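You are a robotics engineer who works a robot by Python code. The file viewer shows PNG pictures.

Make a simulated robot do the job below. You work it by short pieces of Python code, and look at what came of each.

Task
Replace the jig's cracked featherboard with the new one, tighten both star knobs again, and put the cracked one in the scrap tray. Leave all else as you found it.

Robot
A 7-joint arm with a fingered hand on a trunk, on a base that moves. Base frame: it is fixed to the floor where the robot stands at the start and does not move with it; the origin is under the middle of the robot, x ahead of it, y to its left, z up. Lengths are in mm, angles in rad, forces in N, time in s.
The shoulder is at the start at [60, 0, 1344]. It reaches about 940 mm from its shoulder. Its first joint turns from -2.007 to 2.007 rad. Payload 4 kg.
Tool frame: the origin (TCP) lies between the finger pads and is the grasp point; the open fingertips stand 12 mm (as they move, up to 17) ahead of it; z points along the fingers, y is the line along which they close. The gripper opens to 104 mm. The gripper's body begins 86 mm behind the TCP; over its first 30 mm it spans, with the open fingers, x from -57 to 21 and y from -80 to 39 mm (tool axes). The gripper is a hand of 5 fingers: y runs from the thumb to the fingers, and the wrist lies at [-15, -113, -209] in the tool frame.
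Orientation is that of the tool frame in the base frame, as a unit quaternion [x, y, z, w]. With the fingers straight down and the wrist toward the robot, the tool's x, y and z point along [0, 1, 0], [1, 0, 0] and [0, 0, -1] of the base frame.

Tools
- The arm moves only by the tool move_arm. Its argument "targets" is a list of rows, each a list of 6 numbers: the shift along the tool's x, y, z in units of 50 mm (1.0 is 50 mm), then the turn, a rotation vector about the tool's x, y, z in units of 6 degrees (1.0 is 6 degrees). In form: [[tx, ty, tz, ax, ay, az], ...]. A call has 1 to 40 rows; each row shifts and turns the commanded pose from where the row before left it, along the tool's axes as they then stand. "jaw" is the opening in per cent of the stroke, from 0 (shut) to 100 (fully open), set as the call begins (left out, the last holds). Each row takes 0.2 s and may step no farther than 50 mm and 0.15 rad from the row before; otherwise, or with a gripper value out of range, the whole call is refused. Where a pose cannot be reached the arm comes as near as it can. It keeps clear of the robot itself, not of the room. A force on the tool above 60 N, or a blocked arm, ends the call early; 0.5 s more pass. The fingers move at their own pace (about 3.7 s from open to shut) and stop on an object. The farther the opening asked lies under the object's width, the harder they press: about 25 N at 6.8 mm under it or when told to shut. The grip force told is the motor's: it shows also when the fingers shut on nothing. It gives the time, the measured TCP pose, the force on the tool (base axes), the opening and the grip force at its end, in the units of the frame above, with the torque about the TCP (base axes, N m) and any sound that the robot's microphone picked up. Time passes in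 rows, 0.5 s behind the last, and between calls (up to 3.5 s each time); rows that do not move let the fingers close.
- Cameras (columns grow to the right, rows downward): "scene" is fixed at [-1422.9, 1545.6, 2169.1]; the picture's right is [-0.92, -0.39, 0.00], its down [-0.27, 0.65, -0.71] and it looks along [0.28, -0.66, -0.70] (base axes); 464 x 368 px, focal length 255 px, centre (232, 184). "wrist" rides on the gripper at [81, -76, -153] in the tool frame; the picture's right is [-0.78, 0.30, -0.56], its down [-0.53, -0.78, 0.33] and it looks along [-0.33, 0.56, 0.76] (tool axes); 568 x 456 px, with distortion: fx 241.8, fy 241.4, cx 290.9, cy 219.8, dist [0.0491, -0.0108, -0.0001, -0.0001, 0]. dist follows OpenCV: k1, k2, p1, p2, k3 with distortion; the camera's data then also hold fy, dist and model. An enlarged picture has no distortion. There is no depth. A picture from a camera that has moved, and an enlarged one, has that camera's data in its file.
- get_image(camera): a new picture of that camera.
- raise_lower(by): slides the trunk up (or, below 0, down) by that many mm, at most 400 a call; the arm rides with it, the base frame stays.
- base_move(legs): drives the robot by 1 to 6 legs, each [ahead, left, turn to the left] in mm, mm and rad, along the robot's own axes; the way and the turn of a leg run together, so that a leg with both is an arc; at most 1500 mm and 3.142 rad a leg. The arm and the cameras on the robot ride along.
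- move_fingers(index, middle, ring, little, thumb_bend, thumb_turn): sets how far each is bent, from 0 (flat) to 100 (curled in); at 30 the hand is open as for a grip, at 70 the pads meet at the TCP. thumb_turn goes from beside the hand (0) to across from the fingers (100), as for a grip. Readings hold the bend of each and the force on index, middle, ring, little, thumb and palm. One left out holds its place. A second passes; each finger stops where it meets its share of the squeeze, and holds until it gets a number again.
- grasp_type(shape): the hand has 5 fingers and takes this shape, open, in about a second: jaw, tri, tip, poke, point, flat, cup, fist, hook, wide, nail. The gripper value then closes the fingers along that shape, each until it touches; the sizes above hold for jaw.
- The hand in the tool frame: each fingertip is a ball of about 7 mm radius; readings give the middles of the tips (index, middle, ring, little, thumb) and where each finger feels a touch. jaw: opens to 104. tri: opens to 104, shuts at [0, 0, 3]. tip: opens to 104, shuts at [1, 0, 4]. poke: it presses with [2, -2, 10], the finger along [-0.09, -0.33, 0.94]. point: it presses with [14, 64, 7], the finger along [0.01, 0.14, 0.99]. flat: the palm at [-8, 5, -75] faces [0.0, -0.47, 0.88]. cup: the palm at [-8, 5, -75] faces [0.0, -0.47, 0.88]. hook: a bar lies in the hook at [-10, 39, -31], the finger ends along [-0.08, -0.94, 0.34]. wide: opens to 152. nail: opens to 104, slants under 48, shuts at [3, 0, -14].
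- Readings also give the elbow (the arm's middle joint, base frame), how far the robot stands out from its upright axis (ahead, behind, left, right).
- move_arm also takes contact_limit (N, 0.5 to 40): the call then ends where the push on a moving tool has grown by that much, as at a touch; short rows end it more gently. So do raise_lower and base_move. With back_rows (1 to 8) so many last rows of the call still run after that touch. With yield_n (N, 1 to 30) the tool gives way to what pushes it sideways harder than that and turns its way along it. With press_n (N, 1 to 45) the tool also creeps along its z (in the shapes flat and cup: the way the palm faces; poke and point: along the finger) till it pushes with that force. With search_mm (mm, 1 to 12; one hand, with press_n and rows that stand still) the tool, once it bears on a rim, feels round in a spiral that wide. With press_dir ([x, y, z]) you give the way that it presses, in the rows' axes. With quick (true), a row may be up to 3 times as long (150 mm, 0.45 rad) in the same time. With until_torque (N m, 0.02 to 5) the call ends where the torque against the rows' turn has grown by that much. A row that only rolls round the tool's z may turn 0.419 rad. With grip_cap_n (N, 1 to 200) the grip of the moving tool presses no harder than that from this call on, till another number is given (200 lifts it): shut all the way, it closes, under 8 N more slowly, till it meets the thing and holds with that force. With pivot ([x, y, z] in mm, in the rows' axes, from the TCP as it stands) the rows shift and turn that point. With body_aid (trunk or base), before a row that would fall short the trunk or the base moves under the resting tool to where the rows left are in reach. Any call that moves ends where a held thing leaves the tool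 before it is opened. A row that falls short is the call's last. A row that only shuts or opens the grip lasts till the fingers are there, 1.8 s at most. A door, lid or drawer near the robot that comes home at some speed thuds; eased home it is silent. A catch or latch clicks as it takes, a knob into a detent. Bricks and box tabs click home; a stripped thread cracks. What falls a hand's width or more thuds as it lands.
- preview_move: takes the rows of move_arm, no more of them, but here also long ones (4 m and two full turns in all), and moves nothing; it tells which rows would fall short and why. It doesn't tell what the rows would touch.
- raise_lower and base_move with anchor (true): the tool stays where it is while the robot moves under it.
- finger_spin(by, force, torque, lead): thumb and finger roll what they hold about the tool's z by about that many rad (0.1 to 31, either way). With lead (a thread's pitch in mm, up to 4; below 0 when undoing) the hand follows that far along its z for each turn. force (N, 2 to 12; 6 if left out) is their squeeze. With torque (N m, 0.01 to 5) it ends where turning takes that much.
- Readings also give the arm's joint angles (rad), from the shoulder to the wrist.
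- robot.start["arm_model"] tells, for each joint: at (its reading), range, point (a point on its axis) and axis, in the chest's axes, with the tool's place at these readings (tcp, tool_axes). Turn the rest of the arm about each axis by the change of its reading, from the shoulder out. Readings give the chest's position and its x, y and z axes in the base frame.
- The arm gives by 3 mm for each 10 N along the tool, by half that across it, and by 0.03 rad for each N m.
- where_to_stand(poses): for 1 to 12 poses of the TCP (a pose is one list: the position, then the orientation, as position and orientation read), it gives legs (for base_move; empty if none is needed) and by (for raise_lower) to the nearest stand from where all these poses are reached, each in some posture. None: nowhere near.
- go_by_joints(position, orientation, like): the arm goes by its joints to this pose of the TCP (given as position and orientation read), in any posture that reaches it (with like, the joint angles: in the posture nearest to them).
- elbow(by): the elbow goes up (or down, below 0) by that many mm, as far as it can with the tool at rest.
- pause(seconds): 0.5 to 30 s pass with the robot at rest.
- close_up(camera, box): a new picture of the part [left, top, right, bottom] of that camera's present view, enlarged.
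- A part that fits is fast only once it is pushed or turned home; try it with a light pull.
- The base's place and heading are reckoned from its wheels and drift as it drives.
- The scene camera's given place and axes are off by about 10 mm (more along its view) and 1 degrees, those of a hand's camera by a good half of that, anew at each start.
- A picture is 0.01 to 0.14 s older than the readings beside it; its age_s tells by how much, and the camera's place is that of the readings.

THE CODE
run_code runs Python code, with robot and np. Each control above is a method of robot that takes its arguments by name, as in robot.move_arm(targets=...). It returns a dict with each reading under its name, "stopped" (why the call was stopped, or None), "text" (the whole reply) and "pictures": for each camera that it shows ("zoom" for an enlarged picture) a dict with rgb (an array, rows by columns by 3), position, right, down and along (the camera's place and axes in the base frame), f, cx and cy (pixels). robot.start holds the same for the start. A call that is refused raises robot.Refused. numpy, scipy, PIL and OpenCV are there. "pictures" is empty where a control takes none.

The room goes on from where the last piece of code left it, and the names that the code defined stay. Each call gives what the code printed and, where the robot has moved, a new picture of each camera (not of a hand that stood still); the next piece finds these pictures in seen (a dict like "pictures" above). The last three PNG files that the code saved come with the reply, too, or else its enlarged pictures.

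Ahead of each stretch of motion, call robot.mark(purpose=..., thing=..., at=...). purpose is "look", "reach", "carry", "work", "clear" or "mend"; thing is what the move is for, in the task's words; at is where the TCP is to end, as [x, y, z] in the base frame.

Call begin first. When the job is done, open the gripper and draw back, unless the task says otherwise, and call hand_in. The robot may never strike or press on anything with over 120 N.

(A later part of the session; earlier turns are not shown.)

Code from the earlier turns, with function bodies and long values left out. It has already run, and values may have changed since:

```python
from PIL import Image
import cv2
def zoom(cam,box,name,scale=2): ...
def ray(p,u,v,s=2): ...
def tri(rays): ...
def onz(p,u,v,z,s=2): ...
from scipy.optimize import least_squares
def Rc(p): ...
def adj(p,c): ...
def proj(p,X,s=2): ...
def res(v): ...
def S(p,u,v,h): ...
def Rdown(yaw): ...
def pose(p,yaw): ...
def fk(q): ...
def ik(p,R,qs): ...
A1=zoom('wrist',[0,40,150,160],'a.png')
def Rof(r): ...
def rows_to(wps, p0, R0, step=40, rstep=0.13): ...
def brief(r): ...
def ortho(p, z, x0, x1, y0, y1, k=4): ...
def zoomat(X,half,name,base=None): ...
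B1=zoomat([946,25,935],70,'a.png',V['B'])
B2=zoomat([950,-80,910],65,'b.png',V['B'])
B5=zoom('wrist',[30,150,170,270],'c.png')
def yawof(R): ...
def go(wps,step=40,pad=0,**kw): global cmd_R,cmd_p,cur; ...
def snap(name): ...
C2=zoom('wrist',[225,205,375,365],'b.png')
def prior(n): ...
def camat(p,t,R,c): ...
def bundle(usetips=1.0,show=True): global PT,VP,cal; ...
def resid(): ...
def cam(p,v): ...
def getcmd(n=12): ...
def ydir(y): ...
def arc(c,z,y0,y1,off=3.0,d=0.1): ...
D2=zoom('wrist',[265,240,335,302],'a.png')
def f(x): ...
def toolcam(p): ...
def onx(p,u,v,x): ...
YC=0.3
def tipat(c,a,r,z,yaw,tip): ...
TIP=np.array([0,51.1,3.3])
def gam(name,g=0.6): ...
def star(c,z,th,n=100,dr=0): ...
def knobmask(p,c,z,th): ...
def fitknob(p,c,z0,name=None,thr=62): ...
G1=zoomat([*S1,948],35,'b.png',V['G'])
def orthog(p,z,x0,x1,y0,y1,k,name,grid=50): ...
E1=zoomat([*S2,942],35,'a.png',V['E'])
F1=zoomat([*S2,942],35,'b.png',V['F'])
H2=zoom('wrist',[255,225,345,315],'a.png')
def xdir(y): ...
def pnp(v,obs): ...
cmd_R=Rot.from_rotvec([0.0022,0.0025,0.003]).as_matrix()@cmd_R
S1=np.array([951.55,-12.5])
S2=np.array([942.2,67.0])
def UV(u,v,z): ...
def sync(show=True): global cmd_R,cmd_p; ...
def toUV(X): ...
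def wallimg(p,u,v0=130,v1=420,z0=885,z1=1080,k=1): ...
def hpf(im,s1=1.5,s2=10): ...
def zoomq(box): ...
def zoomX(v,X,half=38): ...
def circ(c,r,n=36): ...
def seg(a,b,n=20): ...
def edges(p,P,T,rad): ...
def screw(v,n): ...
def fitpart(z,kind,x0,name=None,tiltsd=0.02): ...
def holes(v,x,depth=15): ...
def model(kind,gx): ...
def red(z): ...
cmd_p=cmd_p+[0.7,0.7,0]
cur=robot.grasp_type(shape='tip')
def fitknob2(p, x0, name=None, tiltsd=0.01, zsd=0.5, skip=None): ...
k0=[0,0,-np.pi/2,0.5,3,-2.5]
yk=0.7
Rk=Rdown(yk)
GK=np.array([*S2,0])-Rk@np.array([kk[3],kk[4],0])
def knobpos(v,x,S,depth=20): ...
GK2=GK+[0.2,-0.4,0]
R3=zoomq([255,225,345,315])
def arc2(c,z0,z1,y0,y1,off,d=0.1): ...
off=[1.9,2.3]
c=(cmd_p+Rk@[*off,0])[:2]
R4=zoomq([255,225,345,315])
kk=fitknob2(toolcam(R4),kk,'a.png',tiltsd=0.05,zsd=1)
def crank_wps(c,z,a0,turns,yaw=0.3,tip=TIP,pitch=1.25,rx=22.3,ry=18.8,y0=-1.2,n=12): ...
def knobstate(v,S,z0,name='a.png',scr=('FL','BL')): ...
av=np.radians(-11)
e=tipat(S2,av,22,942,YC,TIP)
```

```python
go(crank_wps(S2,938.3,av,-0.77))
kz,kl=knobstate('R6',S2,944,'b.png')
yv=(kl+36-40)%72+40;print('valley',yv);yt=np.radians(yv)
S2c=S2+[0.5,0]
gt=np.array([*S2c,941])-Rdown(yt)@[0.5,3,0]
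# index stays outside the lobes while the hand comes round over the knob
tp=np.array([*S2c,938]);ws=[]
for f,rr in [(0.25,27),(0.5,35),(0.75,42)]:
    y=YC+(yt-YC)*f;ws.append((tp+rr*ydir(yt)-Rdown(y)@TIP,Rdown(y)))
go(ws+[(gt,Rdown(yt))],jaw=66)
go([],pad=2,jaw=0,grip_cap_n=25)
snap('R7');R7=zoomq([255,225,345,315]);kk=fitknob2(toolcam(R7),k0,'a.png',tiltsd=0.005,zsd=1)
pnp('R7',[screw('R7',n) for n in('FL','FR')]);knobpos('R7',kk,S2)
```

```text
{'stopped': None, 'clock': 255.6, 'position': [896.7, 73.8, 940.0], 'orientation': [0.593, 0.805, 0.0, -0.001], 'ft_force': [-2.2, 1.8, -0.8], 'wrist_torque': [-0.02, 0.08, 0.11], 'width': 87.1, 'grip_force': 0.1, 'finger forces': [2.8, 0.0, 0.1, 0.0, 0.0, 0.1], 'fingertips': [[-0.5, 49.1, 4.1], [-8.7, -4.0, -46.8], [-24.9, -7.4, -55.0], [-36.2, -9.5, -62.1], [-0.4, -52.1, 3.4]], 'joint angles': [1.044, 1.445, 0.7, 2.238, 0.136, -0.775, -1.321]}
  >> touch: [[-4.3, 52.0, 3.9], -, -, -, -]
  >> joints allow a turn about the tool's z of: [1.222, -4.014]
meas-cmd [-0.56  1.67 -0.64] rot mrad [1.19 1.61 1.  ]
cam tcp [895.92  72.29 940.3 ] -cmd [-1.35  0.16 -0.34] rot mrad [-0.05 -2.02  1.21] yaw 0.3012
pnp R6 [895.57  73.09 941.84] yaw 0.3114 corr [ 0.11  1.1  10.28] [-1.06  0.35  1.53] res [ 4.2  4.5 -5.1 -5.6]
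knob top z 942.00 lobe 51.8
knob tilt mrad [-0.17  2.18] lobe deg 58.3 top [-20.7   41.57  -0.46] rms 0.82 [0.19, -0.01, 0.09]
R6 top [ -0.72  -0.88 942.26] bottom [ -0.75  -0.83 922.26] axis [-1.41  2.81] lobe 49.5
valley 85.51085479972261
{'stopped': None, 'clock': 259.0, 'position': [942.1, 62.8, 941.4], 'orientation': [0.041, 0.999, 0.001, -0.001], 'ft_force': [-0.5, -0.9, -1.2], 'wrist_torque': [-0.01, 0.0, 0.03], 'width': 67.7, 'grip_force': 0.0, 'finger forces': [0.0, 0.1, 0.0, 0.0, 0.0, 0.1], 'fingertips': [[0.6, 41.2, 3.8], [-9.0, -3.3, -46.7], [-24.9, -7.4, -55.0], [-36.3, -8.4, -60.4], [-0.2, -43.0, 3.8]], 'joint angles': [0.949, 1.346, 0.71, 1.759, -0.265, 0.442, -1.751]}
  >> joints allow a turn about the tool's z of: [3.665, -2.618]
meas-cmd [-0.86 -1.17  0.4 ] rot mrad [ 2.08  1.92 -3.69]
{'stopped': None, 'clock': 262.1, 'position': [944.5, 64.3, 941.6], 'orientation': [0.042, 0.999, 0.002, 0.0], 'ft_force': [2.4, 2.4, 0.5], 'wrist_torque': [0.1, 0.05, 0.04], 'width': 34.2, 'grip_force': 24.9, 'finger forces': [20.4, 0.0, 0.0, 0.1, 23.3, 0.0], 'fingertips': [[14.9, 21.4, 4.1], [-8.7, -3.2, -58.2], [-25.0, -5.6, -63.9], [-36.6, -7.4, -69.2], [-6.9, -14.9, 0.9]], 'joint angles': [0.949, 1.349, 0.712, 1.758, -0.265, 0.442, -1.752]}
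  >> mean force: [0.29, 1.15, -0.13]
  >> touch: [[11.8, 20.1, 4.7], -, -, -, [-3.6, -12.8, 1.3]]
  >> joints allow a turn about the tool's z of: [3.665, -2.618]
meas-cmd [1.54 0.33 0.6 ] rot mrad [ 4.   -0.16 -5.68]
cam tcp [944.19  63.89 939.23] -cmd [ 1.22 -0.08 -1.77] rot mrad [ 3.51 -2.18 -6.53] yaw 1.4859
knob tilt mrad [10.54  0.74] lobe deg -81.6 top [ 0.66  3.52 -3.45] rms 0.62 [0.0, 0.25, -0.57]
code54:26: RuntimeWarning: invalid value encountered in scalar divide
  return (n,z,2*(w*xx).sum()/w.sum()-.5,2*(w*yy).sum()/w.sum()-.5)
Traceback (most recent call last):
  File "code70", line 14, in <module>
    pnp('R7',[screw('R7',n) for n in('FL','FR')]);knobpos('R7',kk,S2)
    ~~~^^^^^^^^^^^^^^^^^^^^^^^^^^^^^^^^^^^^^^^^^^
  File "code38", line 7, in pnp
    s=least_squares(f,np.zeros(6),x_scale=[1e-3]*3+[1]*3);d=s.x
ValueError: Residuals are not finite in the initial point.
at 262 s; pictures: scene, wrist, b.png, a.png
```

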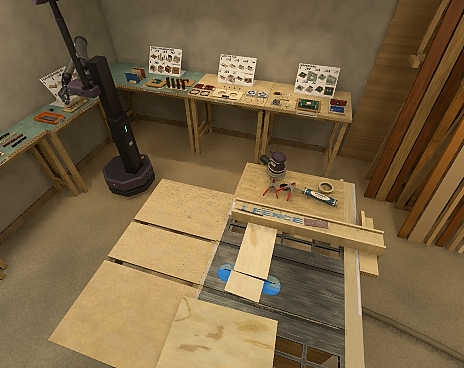

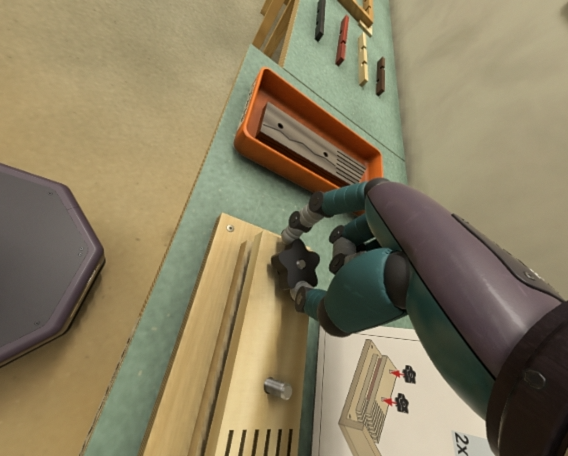

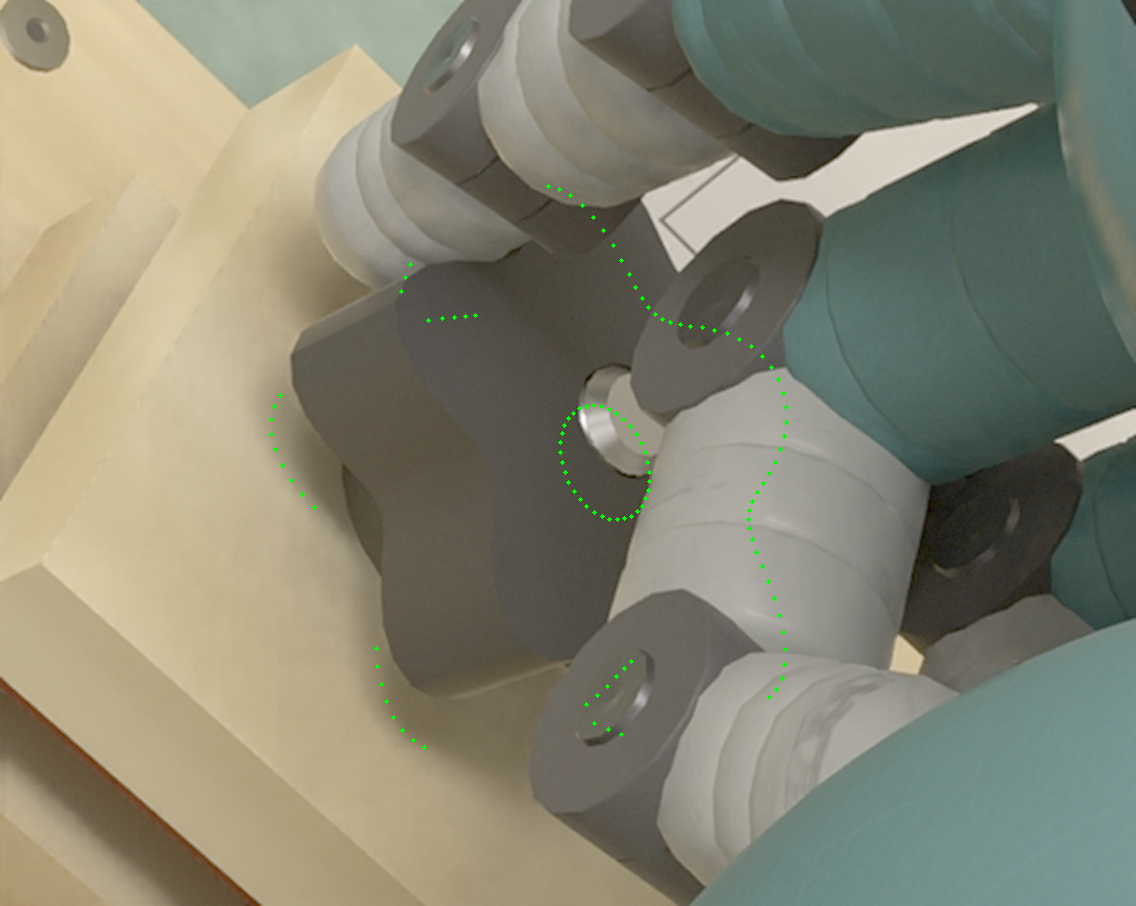

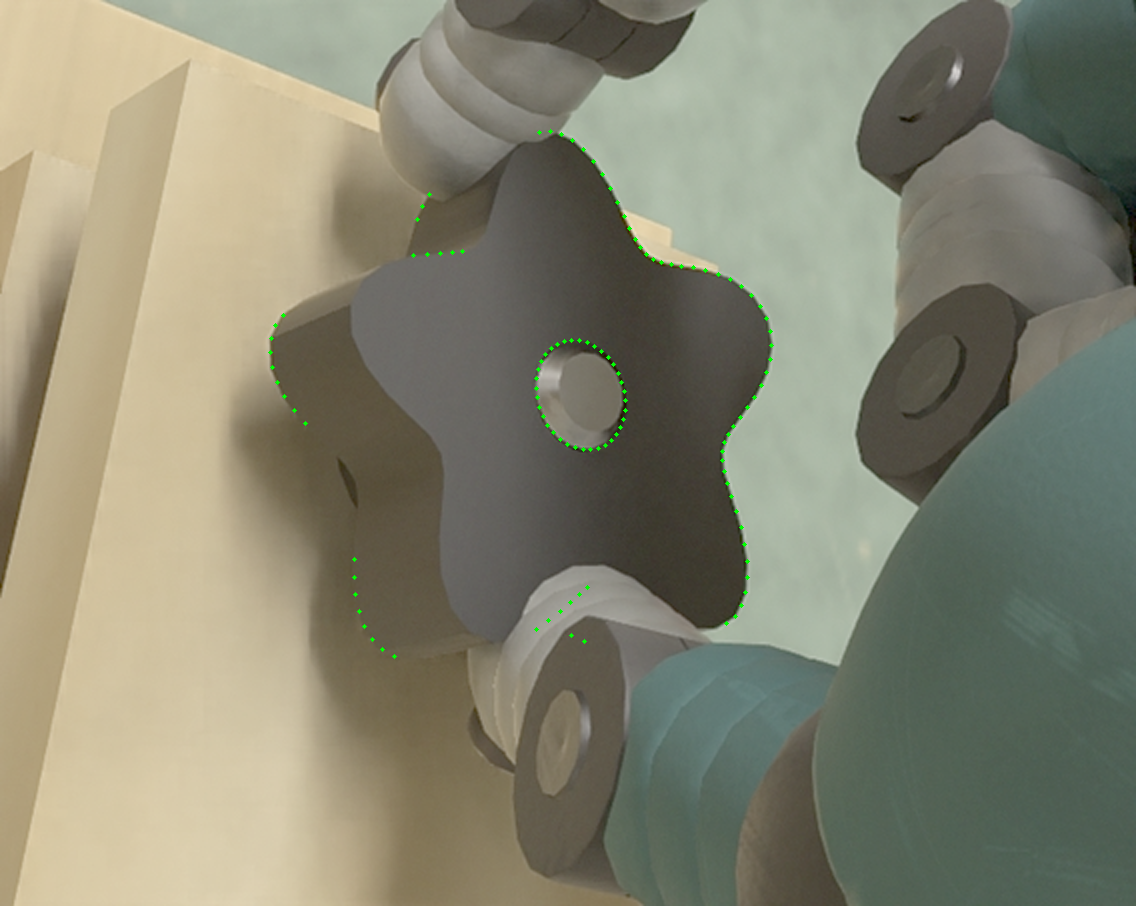

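```python
off=[0.7,3.3];c=(cmd_p+cmd_R@[*off,0])[:2];print(c)
go(arc2(c+[-0.2,0],941,940.8,yt,-0.17,off,d=0.05),until_torque=0.2)
def syncfull():
    global cmd_p,cmd_R
    t,R,e,n=getcmd(14);print('sync',t,yawof(R));cmd_p=t+[-0.3,0,0];cmd_R=Rdown(yawof(R)-0.0009)
if cur['stopped']: syncfull()
snap('R8');R8=zoomq([255,225,345,315]);zt,th=fitknob(cam(R8,'R8'),S2,943.5);Image.fromarray(R8['rgb']).resize((1136,906),Image.LANCZOS).save('a.png');gam('a.png')
```

```text
[942.52  67.31]
{'stopped': None, 'clock': 269.4, 'position': [940.2, 66.1, 940.7], 'orientation': [0.763, 0.646, -0.001, 0.004], 'ft_force': [4.7, -2.6, 0.0], 'wrist_torque': [0.0, -0.01, 0.05], 'width': 30.2, 'grip_force': 24.8, 'finger forces': [24.4, 0.0, 0.1, 0.0, 21.8, 0.0], 'fingertips': [[2.6, 26.1, 4.0], [-7.8, -1.7, -59.5], [-24.8, -4.4, -66.2], [-36.9, -5.6, -71.0], [3.0, -17.1, 1.8]], 'joint angles': [0.892, 1.487, 0.787, 2.155, 0.403, -1.103, -1.049]}
  >> touch: [[1.6, 23.1, 4.2], -, -, -, [2.8, -12.2, 1.7]]
  >> joints allow a turn about the tool's z of: [1.92, -4.189]
meas-cmd [ 1.25 -1.08 -0.1 ] rot mrad [-7.41 -3.63  4.3 ]
cam tcp [939.53  67.06 940.04] -cmd [ 0.58 -0.12 -0.76] rot mrad [-7.67 -6.87  2.  ] yaw -0.168
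knob top z 943.50 lobe 57.2
at 269 s; pictures: scene, wrist, a.png
```

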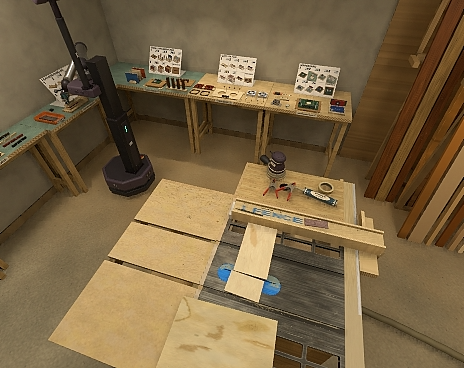

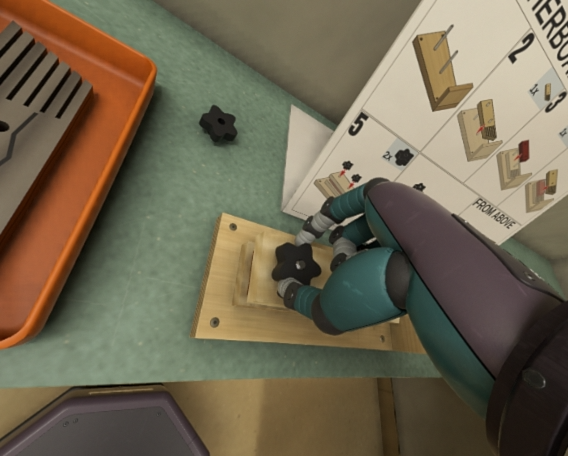

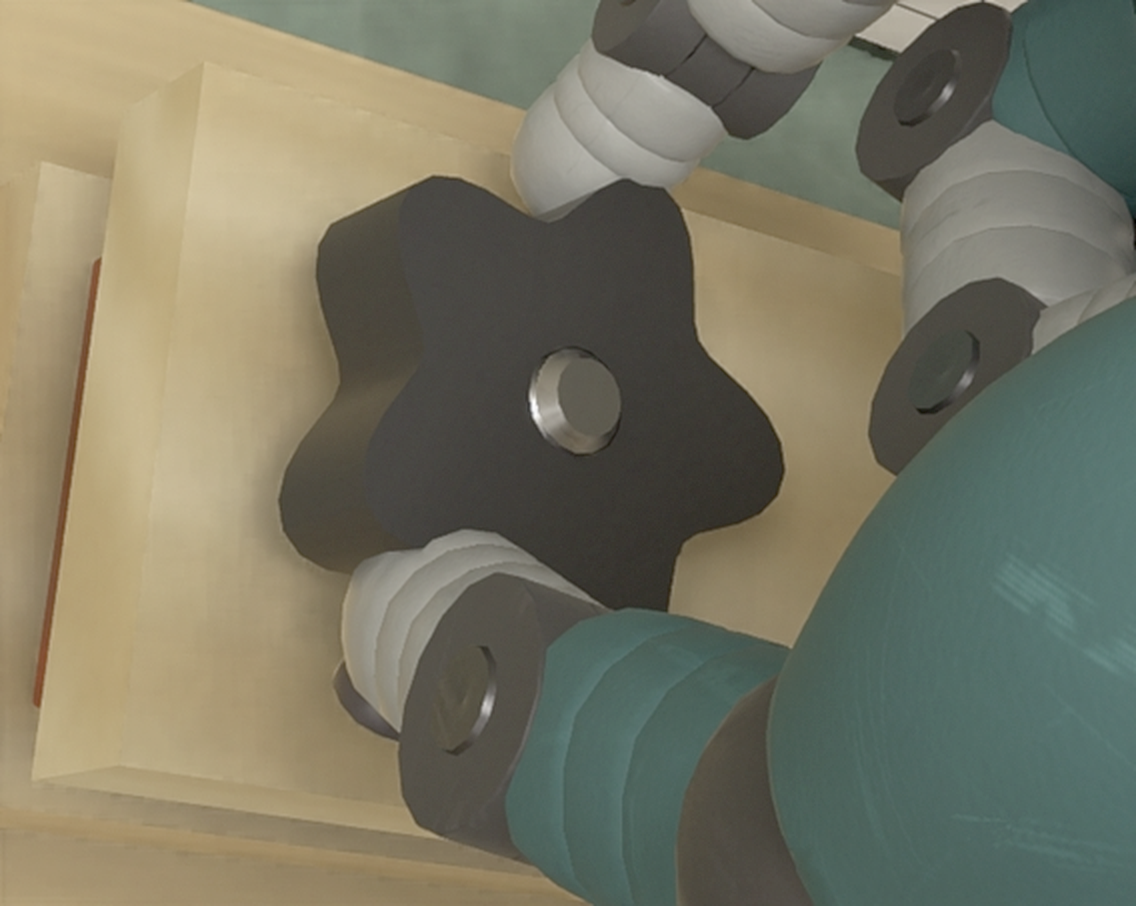

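```python
def circfit(p,c,r,rads=(5,3,2,1.5)):
    g=dict(p);g['rgb']=(255*(p['rgb']/255.)**0.5).astype('u1');c=np.array(c,float)
    for rad in rads:
        P,T=circ(c,r,48);Q,nn,ok=edges(g,P,T,rad)
        s=least_squares(lambda y:((proj(p,P+[y[0],y[1],0],1)-Q)*nn).sum(1)[ok]/0.3,[0,0],loss='cauchy');c[:2]+=s.x
    return c,np.median(s.fun)*.3,np.median(np.abs(s.fun))*.3
def protrusion(z,v,S,studpx,lobe=None):
    p=cam(z,v);t,R=VP[v] if v in VP else prior(v)
    cs,m,a=circfit(p,onz(p,*studpx,945.8),2.8,(2,1.5,1))
    if lobe is None: lobe=fitknob(p,cs[:2],943.8)[1]
    l=R.T@[np.cos(lobe),np.sin(lobe),0]
    x=fitknob2(toolcam(z),[0,0,np.arctan2(l[1],l[0]),*(R.T@(np.array([*cs[:2],943.9])-t))],None,tiltsd=0.002,zsd=0.05)
    top=t+R@x[3:];d=top-p['position'];X,e=tri([(p['position'],d/np.linalg.norm(d)),(cs,np.array([0,0,1.]))])
    l=R@[np.cos(x[2]),np.sin(x[2]),0]
    print('  ',v,'protrusion %.2f'%(945.8-X[2]),'miss',e[0],'circle res %.2f %.2f'%(m,a),'lobe %.1f'%(np.degrees(np.arctan2(l[1],l[0]))%72))
L0=np.radians(61)
protrusion(A1,'A',S2,(305,305),L0);protrusion(A1,'A',S1,(902,693),L0);protrusion(B2,'B',S1,(352,174),L0);protrusion(B5,'B',S2,(872,373),L0);protrusion(C2,'C',S1,(382,414),L0)
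protrusion(D2,'D0',S1,(624,448),np.radians(19));protrusion(R7,'R7',S2,(592,391),np.radians(41));protrusion(R8,'R8',S2,(588,396),np.radians(57))
```

```text
knob tilt mrad [  0.64 -11.95] lobe deg 36.5 top [273.59  97.93 132.79] rms 0.58 [-0.09, -0.59, 0.14]
   A protrusion 2.17 miss 0.11 circle res -0.19 0.19 lobe 60.6
knob tilt mrad [  0.16 -28.58] lobe deg 36.9 top [193.64  97.47 132.69] rms 0.56 [-0.12, -0.51, -0.05]
   A protrusion 2.24 miss 0.07 circle res -0.22 0.22 lobe 60.2
knob tilt mrad [ 0.12 -0.17] lobe deg 36.3 top [47.14 22.02 87.75] rms 0.48 [0.0, -0.0, -0.8]
   B protrusion 2.30 miss 0.14 circle res -0.12 0.19 lobe 60.8
knob tilt mrad [ 0.61 -0.25] lobe deg 36.3 top [127.82  22.42  87.5 ] rms 0.58 [-0.0, 0.09, -0.91]
   B protrusion 1.59 miss 0.04 circle res -0.04 0.12 lobe 60.7
knob tilt mrad [-0.54  0.47] lobe deg -17.7 top [ 6.35 -4.52 37.53] rms 0.53 [0.03, -0.01, -0.16]
   C protrusion 2.04 miss 0.06 circle res -0.26 0.26 lobe 60.7
knob tilt mrad [0.17 0.37] lobe deg -102.5 top [-3.97  0.57 -1.15] rms 0.56 [0.03, 0.27, 0.58]
   D0 protrusion 0.80 miss 0.1 circle res -0.03 0.35 lobe 19.4
knob tilt mrad [ 8.25 -0.22] lobe deg 134.4 top [ 0.57  3.6  -3.29] rms 0.56 [-0.01, 0.39, -0.53]
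   R7 protrusion 1.50 miss 0.05 circle res -0.00 0.16 lobe 40.8
knob tilt mrad [2.17 0.65] lobe deg 23.3 top [ 0.59  3.11 -2.76] rms 0.66 [-0.01, -0.05, 0.03]
   R8 protrusion 1.59 miss 0.04 circle res -0.02 0.13 lobe 57.1
at 269 s; pictures: none, as the robot has not moved
```

```python
def look(v,S,name='a.png'):
    snap(v);z=zoomq([255,225,345,315]);zt,th=fitknob(cam(z,v),S,943.5);t,R=prior(v);l=R.T@[np.cos(th),np.sin(th),0]
    x=fitknob2(toolcam(z),[0,0,np.arctan2(l[1],l[0]),*(R.T@(np.array([*S,zt])-t))],name,tiltsd=0.003,zsd=0.5);knobpos(v,x,S);return z,x
go(arc2(c+[0.5,-0.4],940.8,940.8,-0.17,-0.45,off,d=0.047),until_torque=0.2)
if cur['stopped']: syncfull()
R9,kk=look('R9',S2)
```

```text
{'stopped': None, 'clock': 271.1, 'position': [939.8, 67.1, 940.3], 'orientation': [0.846, 0.533, 0.0, 0.0], 'ft_force': [2.7, -3.2, -0.4], 'wrist_torque': [-0.03, -0.03, 0.03], 'width': 30.4, 'grip_force': 25.0, 'finger forces': [23.9, 0.1, 0.0, 0.0, 22.0, 0.0], 'fingertips': [[2.6, 26.1, 4.0], [-7.8, -1.7, -59.5], [-24.8, -4.4, -66.2], [-36.9, -5.6, -71.0], [3.0, -17.1, 1.8]], 'joint angles': [0.841, 1.56, 0.862, 2.124, 0.546, -1.323, -0.902]}
  >> touch: [[1.6, 21.6, 3.9], -, -, -, [3.0, -12.7, 2.7]]
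  >> joints allow a turn about the tool's z of: [1.745, -4.538]
meas-cmd [ 0.05 -0.62 -0.5 ] rot mrad [0.   0.   3.61]
cam tcp [938.69  66.92 941.36] -cmd [-1.06 -0.8   0.56] rot mrad [-4.46 -2.65 -0.16] yaw -0.4502
knob top z 944.50 lobe 42.0
knob tilt mrad [ 0.13 -1.81] lobe deg 22.6 top [ 0.39  2.96 -2.85] rms 0.61 [0.08, -0.13, 0.03]
R9 top [  0.04  -0.68 943.68] bottom [  0.05  -0.75 923.68] axis [ 0.43 -3.81] lobe 41.7
at 271 s; pictures: scene, wrist, a.png
```

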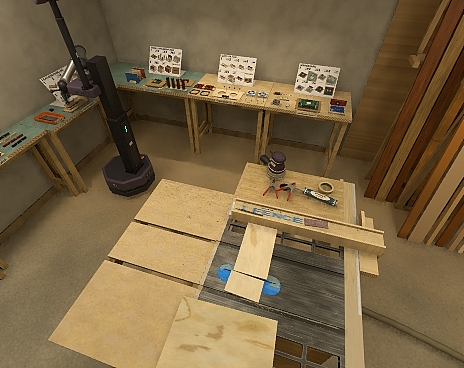

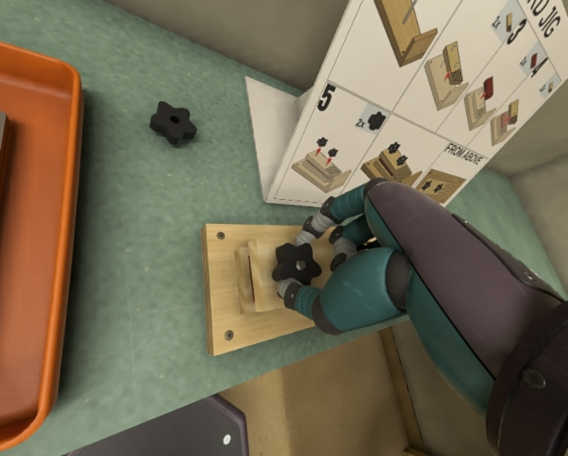

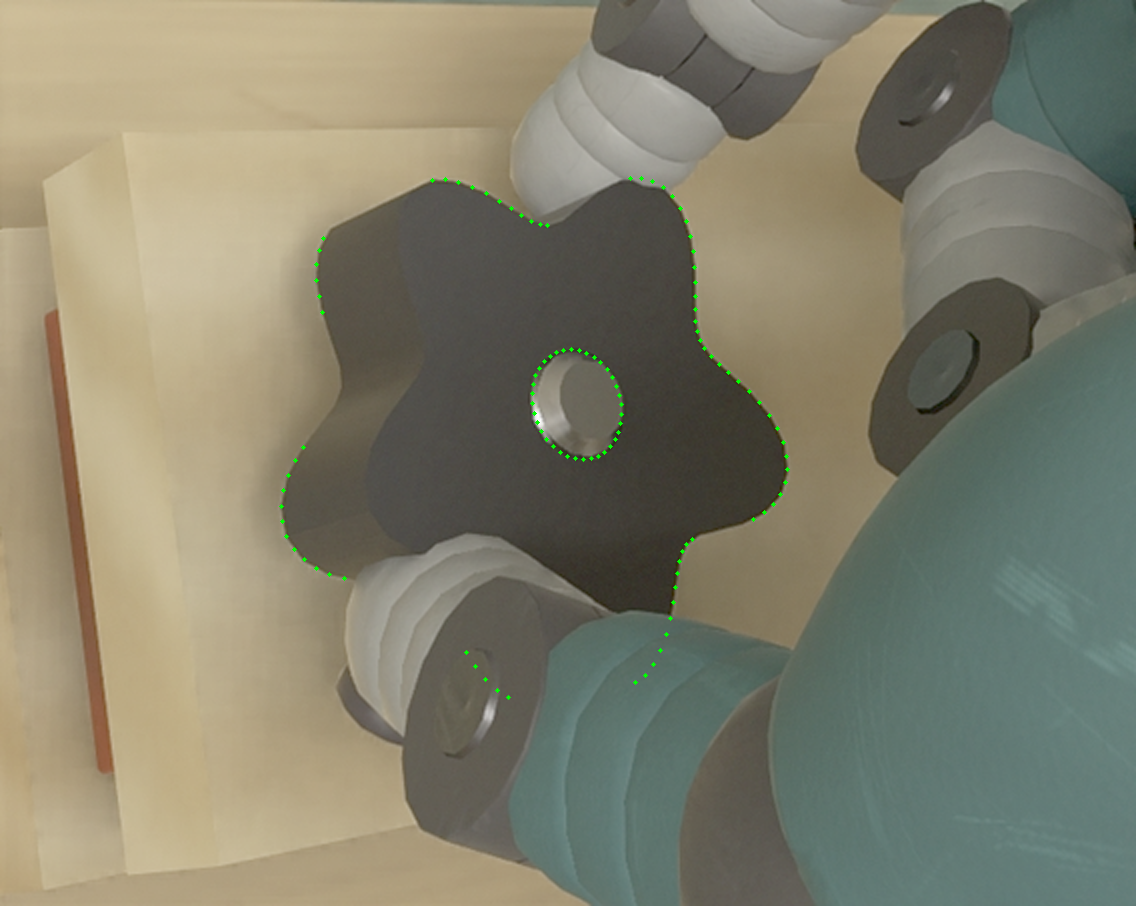

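```python
import io,contextlib
def prot(*a):
    b=io.StringIO()
    with contextlib.redirect_stdout(b): protrusion(*a)
    print(b.getvalue().strip().split('\n')[-1])
prot(H2,'H2',S2,(559,404),np.radians(36));prot(R3,'R3',S2,(550,407),np.radians(69.5));prot(R4,'R4',S2,(559,411),np.radians(25));prot(R9,'R9',S2,(590,399),np.radians(42))
prot(F1,'F',S2,(690,477),np.radians(36));prot(E1,'E',S2,(686,501),np.radians(32));prot(G1,'G',S1,(611,533),np.radians(20));prot(B1,'B',S2,(343,289),L0);prot(B1,'B',S1,(834,574),L0)
def crop(z,px,w=70,k=4):
    u,v=int(px[0]/2),int(px[1]/2);a=z['rgb'][v-w//2:v+w//2,u-w//2:u+w//2];return cv2.resize((255*(a/255.)**0.55).astype('u1'),None,fx=k,fy=k,interpolation=cv2.INTER_CUBIC)
Image.fromarray(np.hstack([crop(C2,(378,417),40,7),crop(R7,(585,395)),crop(R8,(580,400)),crop(R9,(580,402))])).save('a.png')
```

```text
H2 protrusion 1.82 miss 0.22 circle res -0.08 0.18 lobe 41.7
   R3 protrusion 2.37 miss 0.26 circle res -0.01 0.23 lobe 0.4
   R4 protrusion 2.08 miss 0.02 circle res -0.02 0.24 lobe 22.0
   R9 protrusion 1.59 miss 0.04 circle res -0.08 0.15 lobe 41.7
   F protrusion 1.70 miss 0.02 circle res -0.05 0.22 lobe 38.1
   E protrusion 1.20 miss 0.21 circle res -0.17 0.25 lobe 30.5
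   G protrusion 2.02 miss 0.01 circle res -0.04 0.24 lobe 19.5
   B protrusion 2.36 miss 0.16 circle res -0.14 0.14 lobe 60.8
   B protrusion 2.50 miss 0.13 circle res -0.17 0.17 lobe 60.7
at 271 s; pictures: a.png
```

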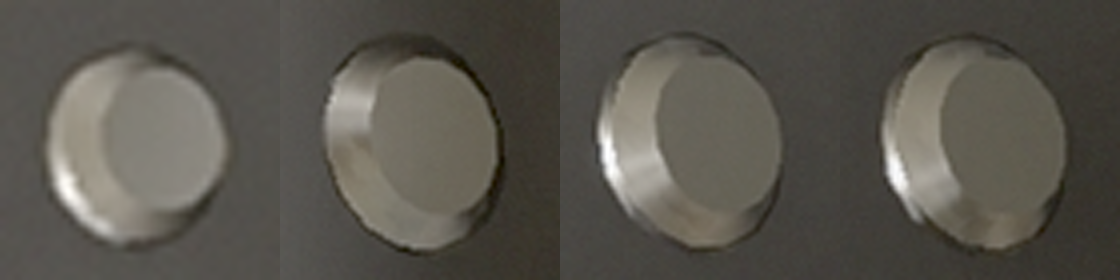

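```python
S2c=np.array([942.5,66.8]);y3=np.radians(41.7+144)
robot.mark(purpose='reach',thing='second star knob',at=[*S2c,941])
go([],pad=1,jaw=55)
go([([*S2c,956],Rdown(-0.3)),([*S2c,968],Rdown(0.1))],jaw=70)
cur=robot.grasp_type(shape='tri')
go([([*S2c,968],Rdown(1.5)),([*S2c,966],Rdown(y3-0.12)),([*S2c,958],Rdown(y3)),([*S2c,941],None,9)],jaw=60)
go([],pad=2,jaw=0,grip_cap_n=22)
R10,kk=look('R10',S2)
```

```text
{'stopped': None, 'clock': 273.4, 'position': [939.3, 67.0, 940.3], 'orientation': [0.846, 0.533, 0.0, 0.0], 'ft_force': [0.1, 0.3, -0.1], 'wrist_torque': [-0.02, 0.02, 0.02], 'width': 58.4, 'grip_force': 0.0, 'finger forces': [0.0, 0.1, 0.0, 0.0, 0.0, 0.1], 'fingertips': [[0.0, 36.3, 4.4], [-8.5, -4.2, -48.2], [-24.5, -6.8, -56.9], [-37.1, -7.2, -63.1], [0.1, -37.0, 3.5]], 'joint angles': [0.841, 1.56, 0.86, 2.124, 0.548, -1.321, -0.902]}
  >> mean force: [0.56, -0.51, -0.61]
  >> joints allow a turn about the tool's z of: [1.571, -4.538]
meas-cmd [-0.45 -0.72 -0.5 ] rot mrad [0.   0.   3.61]
{'stopped': None, 'clock': 275.4, 'position': [941.1, 68.2, 968.0], 'orientation': [0.672, 0.741, 0.0, 0.002], 'ft_force': [0.6, -0.2, -0.1], 'wrist_torque': [-0.02, 0.02, -0.01], 'width': 70.5, 'grip_force': 0.0, 'finger forces': [0.1, 0.0, 0.0, 0.1, 0.0, 0.1], 'fingertips': [[-0.1, 42.5, 4.1], [-8.5, -4.2, -48.2], [-25.1, -6.5, -55.7], [-36.2, -7.6, -61.5], [0.4, -43.7, 3.3]], 'joint angles': [0.953, 1.354, 0.785, 2.19, 0.361, -0.843, -1.215]}
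  >> joints allow a turn about the tool's z of: [2.793, -4.014]
meas-cmd [-1.4  1.4  0. ] rot mrad [-2.68 -2.97 -2.41]
{'stopped': None, 'clock': 282.7, 'position': [942.8, 69.3, 941.0], 'orientation': [0.741, -0.671, 0.0, -0.001], 'ft_force': [-0.3, -0.7, -0.8], 'wrist_torque': [0.02, -0.05, 0.0], 'width': 63.1, 'grip_force': 0.1, 'finger forces': [0.1, 0.1, 0.1, 0.0, 0.0, 0.0], 'fingertips': [[9.3, 38.1, 4.6], [-9.3, 38.5, 4.6], [-25.0, -7.3, -55.4], [-35.4, -8.2, -60.6], [0.1, -38.4, 3.4]], 'joint angles': [0.475, 1.396, 0.686, 1.4, -0.723, 1.316, -2.681]}
  >> joints allow a turn about the tool's z of: [4.712, -0.873]
meas-cmd [0.3 2.5 0. ] rot mrad [ 1.48 -1.34 -0.41]
{'stopped': None, 'clock': 285.3, 'position': [941.9, 68.7, 939.4], 'orientation': [0.741, -0.672, -0.001, 0.0], 'ft_force': [0.4, 0.5, -0.3], 'wrist_torque': [-0.04, 0.06, -0.04], 'width': 26.3, 'grip_force': 15.4, 'finger forces': [7.5, 6.9, 0.0, 0.1, 11.8, 0.0], 'fingertips': [[9.9, 21.8, 4.5], [-8.8, 16.1, 3.4], [-24.3, -7.0, -62.7], [-36.3, -7.0, -67.8], [0.6, -20.1, 2.2]], 'joint angles': [0.475, 1.398, 0.686, 1.396, -0.721, 1.318, -2.683]}
  >> mean force: [-0.61, 0.06, -0.08]
  >> touch: [[6.1, 18.6, 3.8], [-5.0, 13.6, 2.9], -, -, [0.2, -15.3, 1.8]]
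  >> joints allow a turn about the tool's z of: [4.712, -0.873]
meas-cmd [-0.6  1.9 -1.6] rot mrad [ 1.34  1.48 -1.9 ]
cam tcp [942.8   69.62 938.76] -cmd [ 0.3   2.82 -2.24] rot mrad [ 3.5   4.82 -2.75] yaw -3.0449
knob top z 944.00 lobe 41.2
knob tilt mrad [ 1.07 -1.26] lobe deg -126.2 top [ 0.93  0.79 -3.75] rms 0.61 [0.02, -0.01, 0.42]
R10 top [ -0.53   1.15 942.83] bottom [ -0.58   1.23 922.83] axis [-2.2   3.78] lobe 41.7
at 285 s; pictures: scene, wrist, a.png
```

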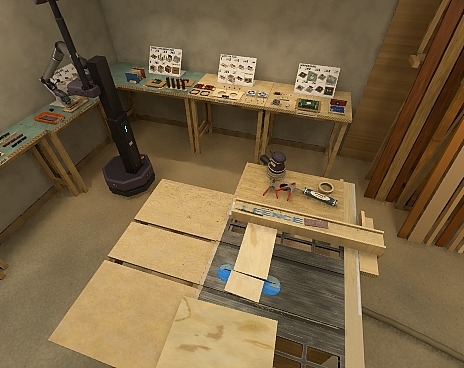

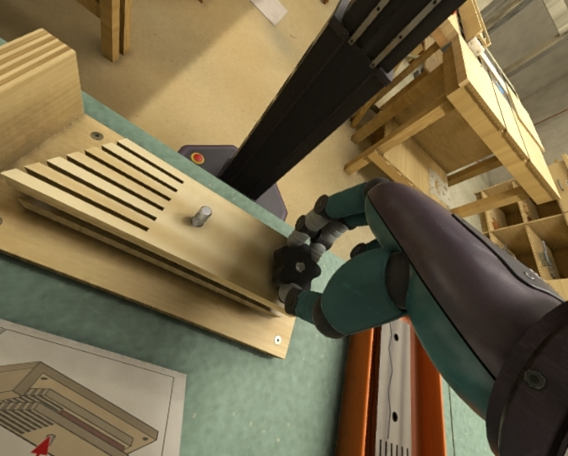

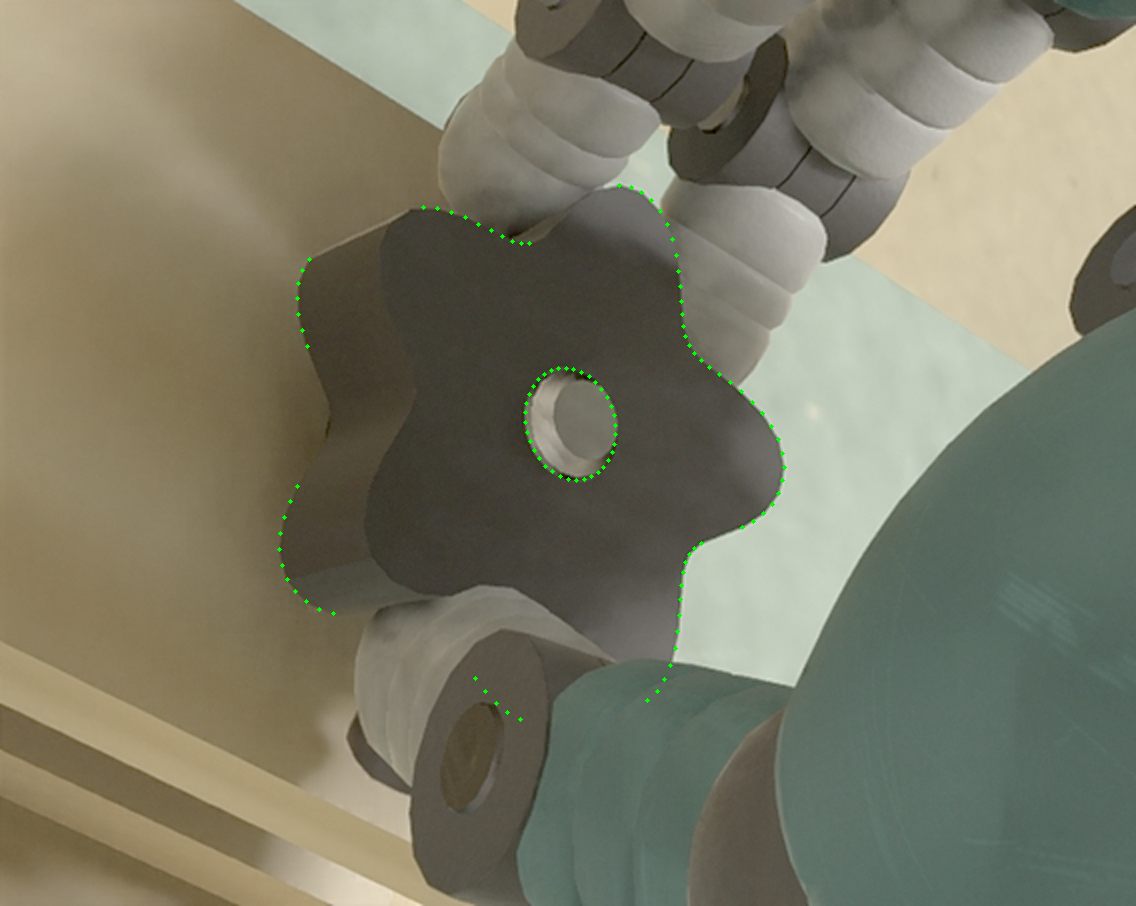

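```python
robot.mark(purpose='work',thing='second star knob',at=[*S2c,940.5])
off=[0.5,0.5];c=(cmd_p+cmd_R@[*off,0])[:2]+[0.2,0.4];print(c)
go(arc2(c,941,940.7,y3,y3-1.4,off,d=0.1)+arc2(c,940.7,940.5,y3-1.4,y3-2.95,off,d=0.06),until_torque=0.3)
if cur['stopped']: syncfull()
R11,kk=look('R11',S2)
```

```text
[942.25  66.65]
{'stopped': None, 'clock': 293.9, 'position': [941.4, 67.3, 940.3], 'orientation': [0.597, 0.802, 0.001, 0.0], 'ft_force': [3.2, -0.4, 0.0], 'wrist_torque': [0.02, -0.12, 0.14], 'width': 22.6, 'grip_force': 22.0, 'finger forces': [15.6, 14.8, 0.1, 0.0, 19.6, 0.0], 'fingertips': [[9.6, 21.5, 3.5], [-9.3, 17.0, 3.8], [-25.0, -4.1, -66.7], [-36.2, -4.9, -70.8], [-1.3, -18.9, 2.4]], 'joint angles': [0.998, 1.419, 0.737, 2.119, 0.229, -0.677, -1.351]}
  >> touch: [[6.9, 19.3, 3.6], [-5.8, 14.8, 3.2], -, -, [0.6, -14.0, 2.1]]
  >> joints allow a turn about the tool's z of: [1.745, -3.84]
meas-cmd [-0.52  1.27 -0.2 ] rot mrad [ 1.6  -1.19 -0.08]
cam tcp [941.4   66.43 939.65] -cmd [-0.51  0.4  -0.85] rot mrad [ 1.22 -3.27 -0.82] yaw 0.2903
knob top z 944.15 lobe 21.4
knob tilt mrad [ 1.37 -0.09] lobe deg 85.1 top [-0.26  1.11 -3.51] rms 0.55 [0.01, -0.02, -0.55]
R11 top [  0.5   -0.35 943.66] bottom [  0.52  -0.33 923.66] axis [0.94 0.94] lobe 21.5
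at 294 s; pictures: scene, wrist, a.png
```

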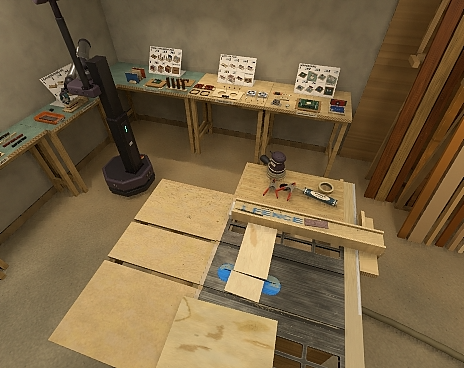

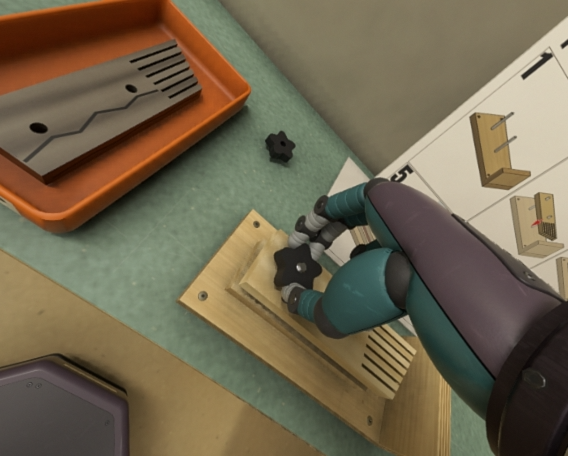

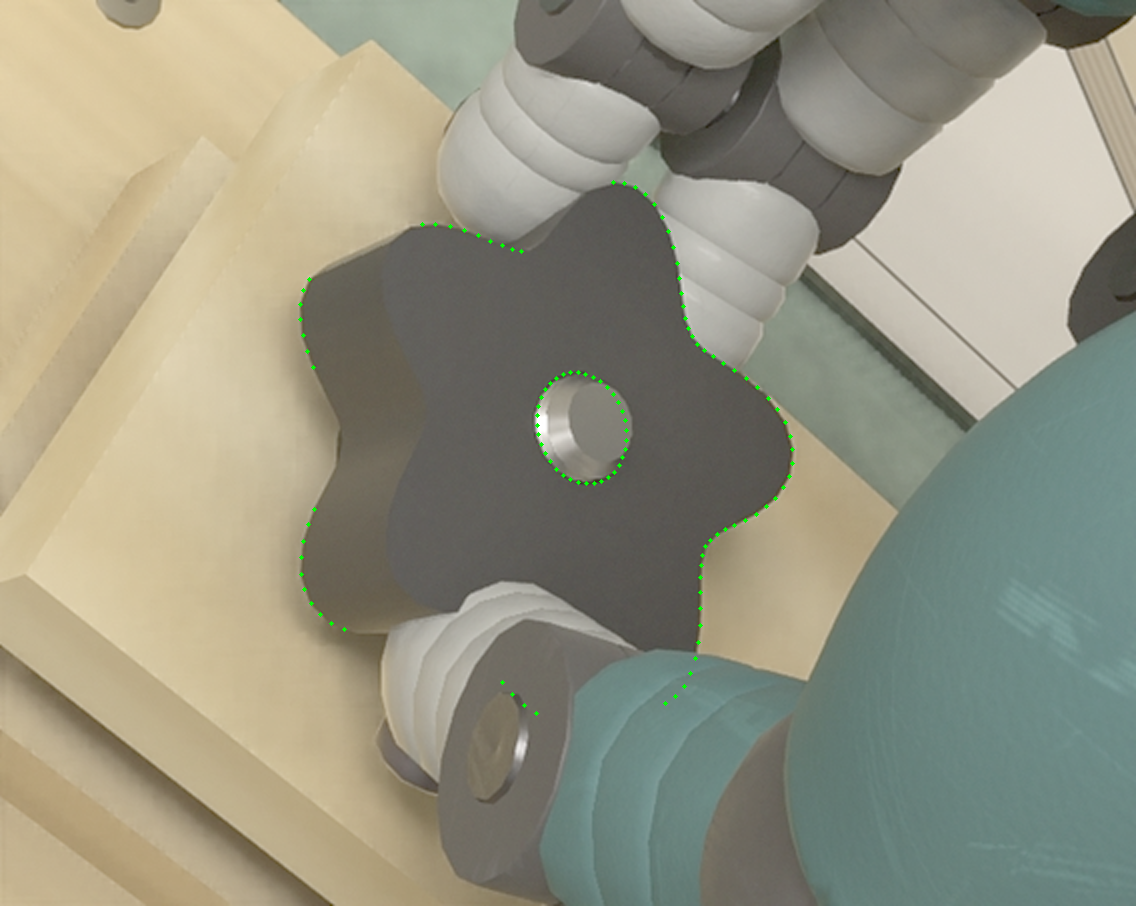

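```python
y4=yawof(cmd_R)
go(arc2(c+[0.4,0],940.5,940.4,y4,y4-0.6,off,d=0.03),until_torque=0.2)
if cur['stopped']: syncfull()
R12,kk=look('R12',S2)
```

```text
{'stopped': 'stopped in row 19: the torque grew by the amount asked; the commanded pose is now the measured one', 'clock': 300.4, 'position': [941.2, 66.9, 940.2], 'orientation': [0.78, 0.626, 0.001, 0.0], 'ft_force': [1.9, -1.8, -0.3], 'wrist_torque': [0.0, -0.05, 0.29], 'width': 22.4, 'grip_force': 22.3, 'finger forces': [16.2, 9.3, 0.1, 0.1, 21.4, 0.0], 'fingertips': [[9.6, 21.5, 3.5], [-8.6, 15.6, 4.9], [-25.0, -4.1, -66.7], [-36.2, -4.9, -70.8], [1.4, -19.1, 1.8]], 'joint angles': [0.923, 1.538, 0.833, 2.145, 0.424, -1.152, -1.079]}
  >> touch: [[6.8, 18.7, 4.4], [-6.2, 12.7, 3.9], -, -, [1.8, -14.3, 2.2]]
  >> joints allow a turn about the tool's z of: [1.222, -4.363]
  >> stopped in row 19: the torque grew by the amount asked; the commanded pose is now the measured one
meas-cmd [-0.82  0.57 -0.2 ] rot mrad [ 1.18 -1.62 90.73]
sync [941.83  66.33 939.71] -0.22495968649530568
cam tcp [941.4   65.87 939.3 ] -cmd [-0.13 -0.46 -0.41] rot mrad [ 0.12 -5.49  5.49] yaw -0.2204
knob top z 943.80 lobe 62.6
knob tilt mrad [1.56 0.19] lobe deg 15.0 top [ 0.34  0.96 -3.48] rms 0.50 [0.02, 0.08, -0.32]
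R12 top [  0.18  -0.52 943.22] bottom [  0.22  -0.49 923.22] axis [2.05 1.22] lobe 62.5
at 300 s; pictures: scene, wrist, a.png
```

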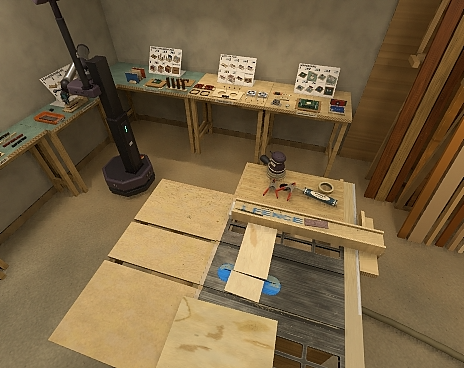

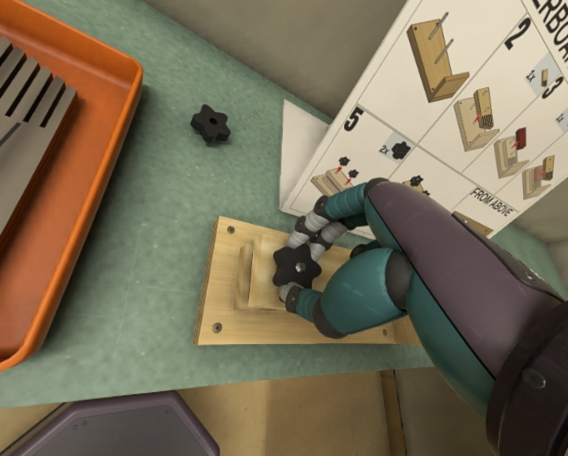

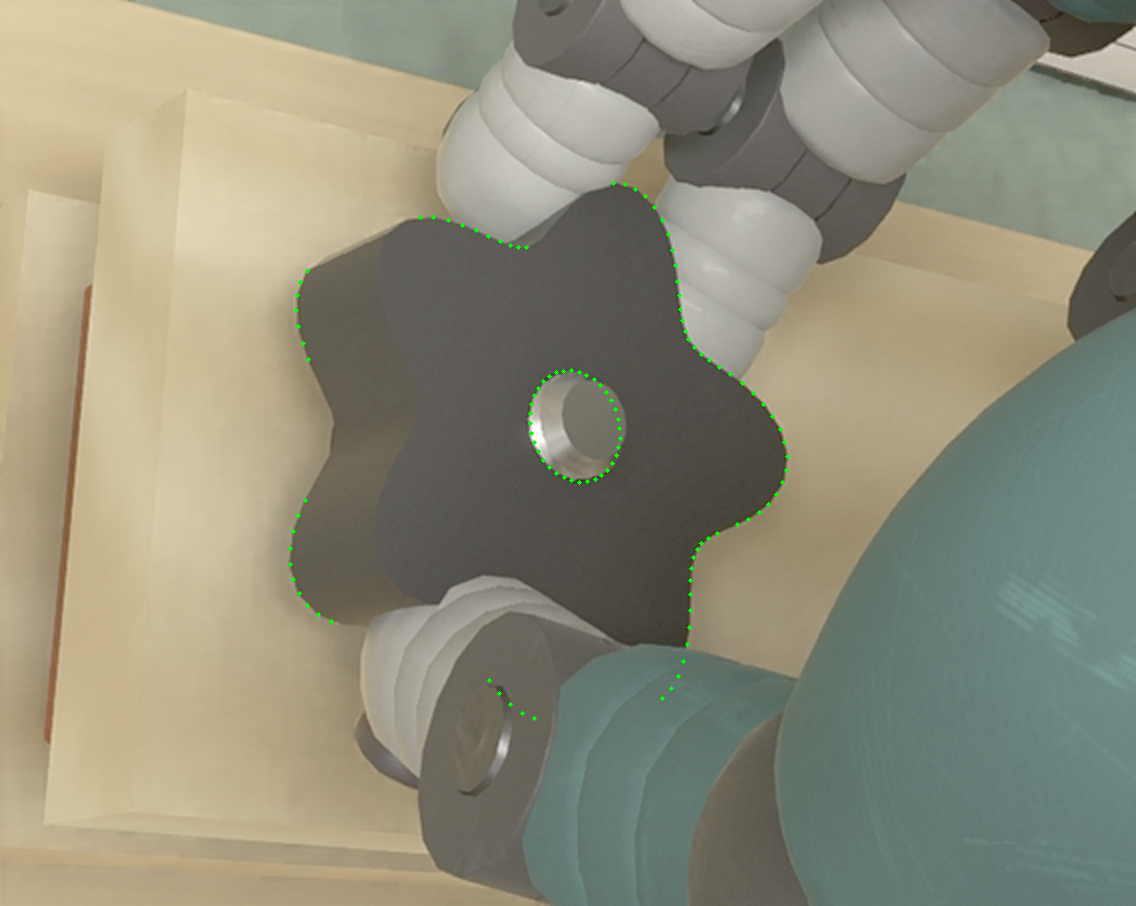

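```python
y4=yawof(cmd_R);c=(cmd_p+cmd_R@[*off,0])[:2]
go(arc2(c,cmd_p[2],cmd_p[2],y4,y4-0.2,off,d=0.02),pad=2,until_torque=0.15)
if cur['stopped']: syncfull()
R13,kk=look('R13',S2)
```

```text
{'stopped': 'stopped in row 12: the torque grew by the amount asked; the commanded pose is now the measured one', 'clock': 305.5, 'position': [941.3, 66.9, 940.2], 'orientation': [0.834, 0.553, 0.003, -0.001], 'ft_force': [-0.1, 0.5, 0.2], 'wrist_torque': [0.03, -0.04, 0.39], 'width': 22.0, 'grip_force': 22.2, 'finger forces': [17.2, 8.2, 0.0, 0.0, 23.5, 0.0], 'fingertips': [[9.6, 21.5, 3.5], [-8.6, 15.6, 4.9], [-25.0, -4.1, -66.7], [-36.2, -4.9, -70.8], [0.8, -18.8, 1.9]], 'joint angles': [0.894, 1.583, 0.883, 2.131, 0.506, -1.302, -0.983]}
  >> mean force: [-0.36, 1.89, 0.52]
  >> touch: [[6.3, 19.2, 3.5], [-6.7, 12.8, 3.9], -, -, [1.8, -15.0, 2.0]]
  >> joints allow a turn about the tool's z of: [1.047, -4.538]
  >> stopped in row 12: the torque grew by the amount asked; the commanded pose is now the measured one
meas-cmd [-0.17  0.44  0.49] rot mrad [ 4.93 -3.96 26.08]
sync [941.86  65.88 939.67] -0.4100711594331547
cam tcp [941.7   65.8  940.02] -cmd [ 0.14 -0.08  0.34] rot mrad [ 2.13 -6.2  12.84] yaw -0.3981
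knob top z 944.35 lobe 53.4
knob tilt mrad [0.88 0.57] lobe deg 13.6 top [ 0.32  0.66 -3.5 ] rms 0.58 [-0.0, 0.04, -0.32]
R13 top [  0.03  -0.77 943.47] bottom [  0.12  -0.69 923.47] axis [4.45 4.44] lobe 53.5
at 305 s; pictures: scene, wrist, a.png
```

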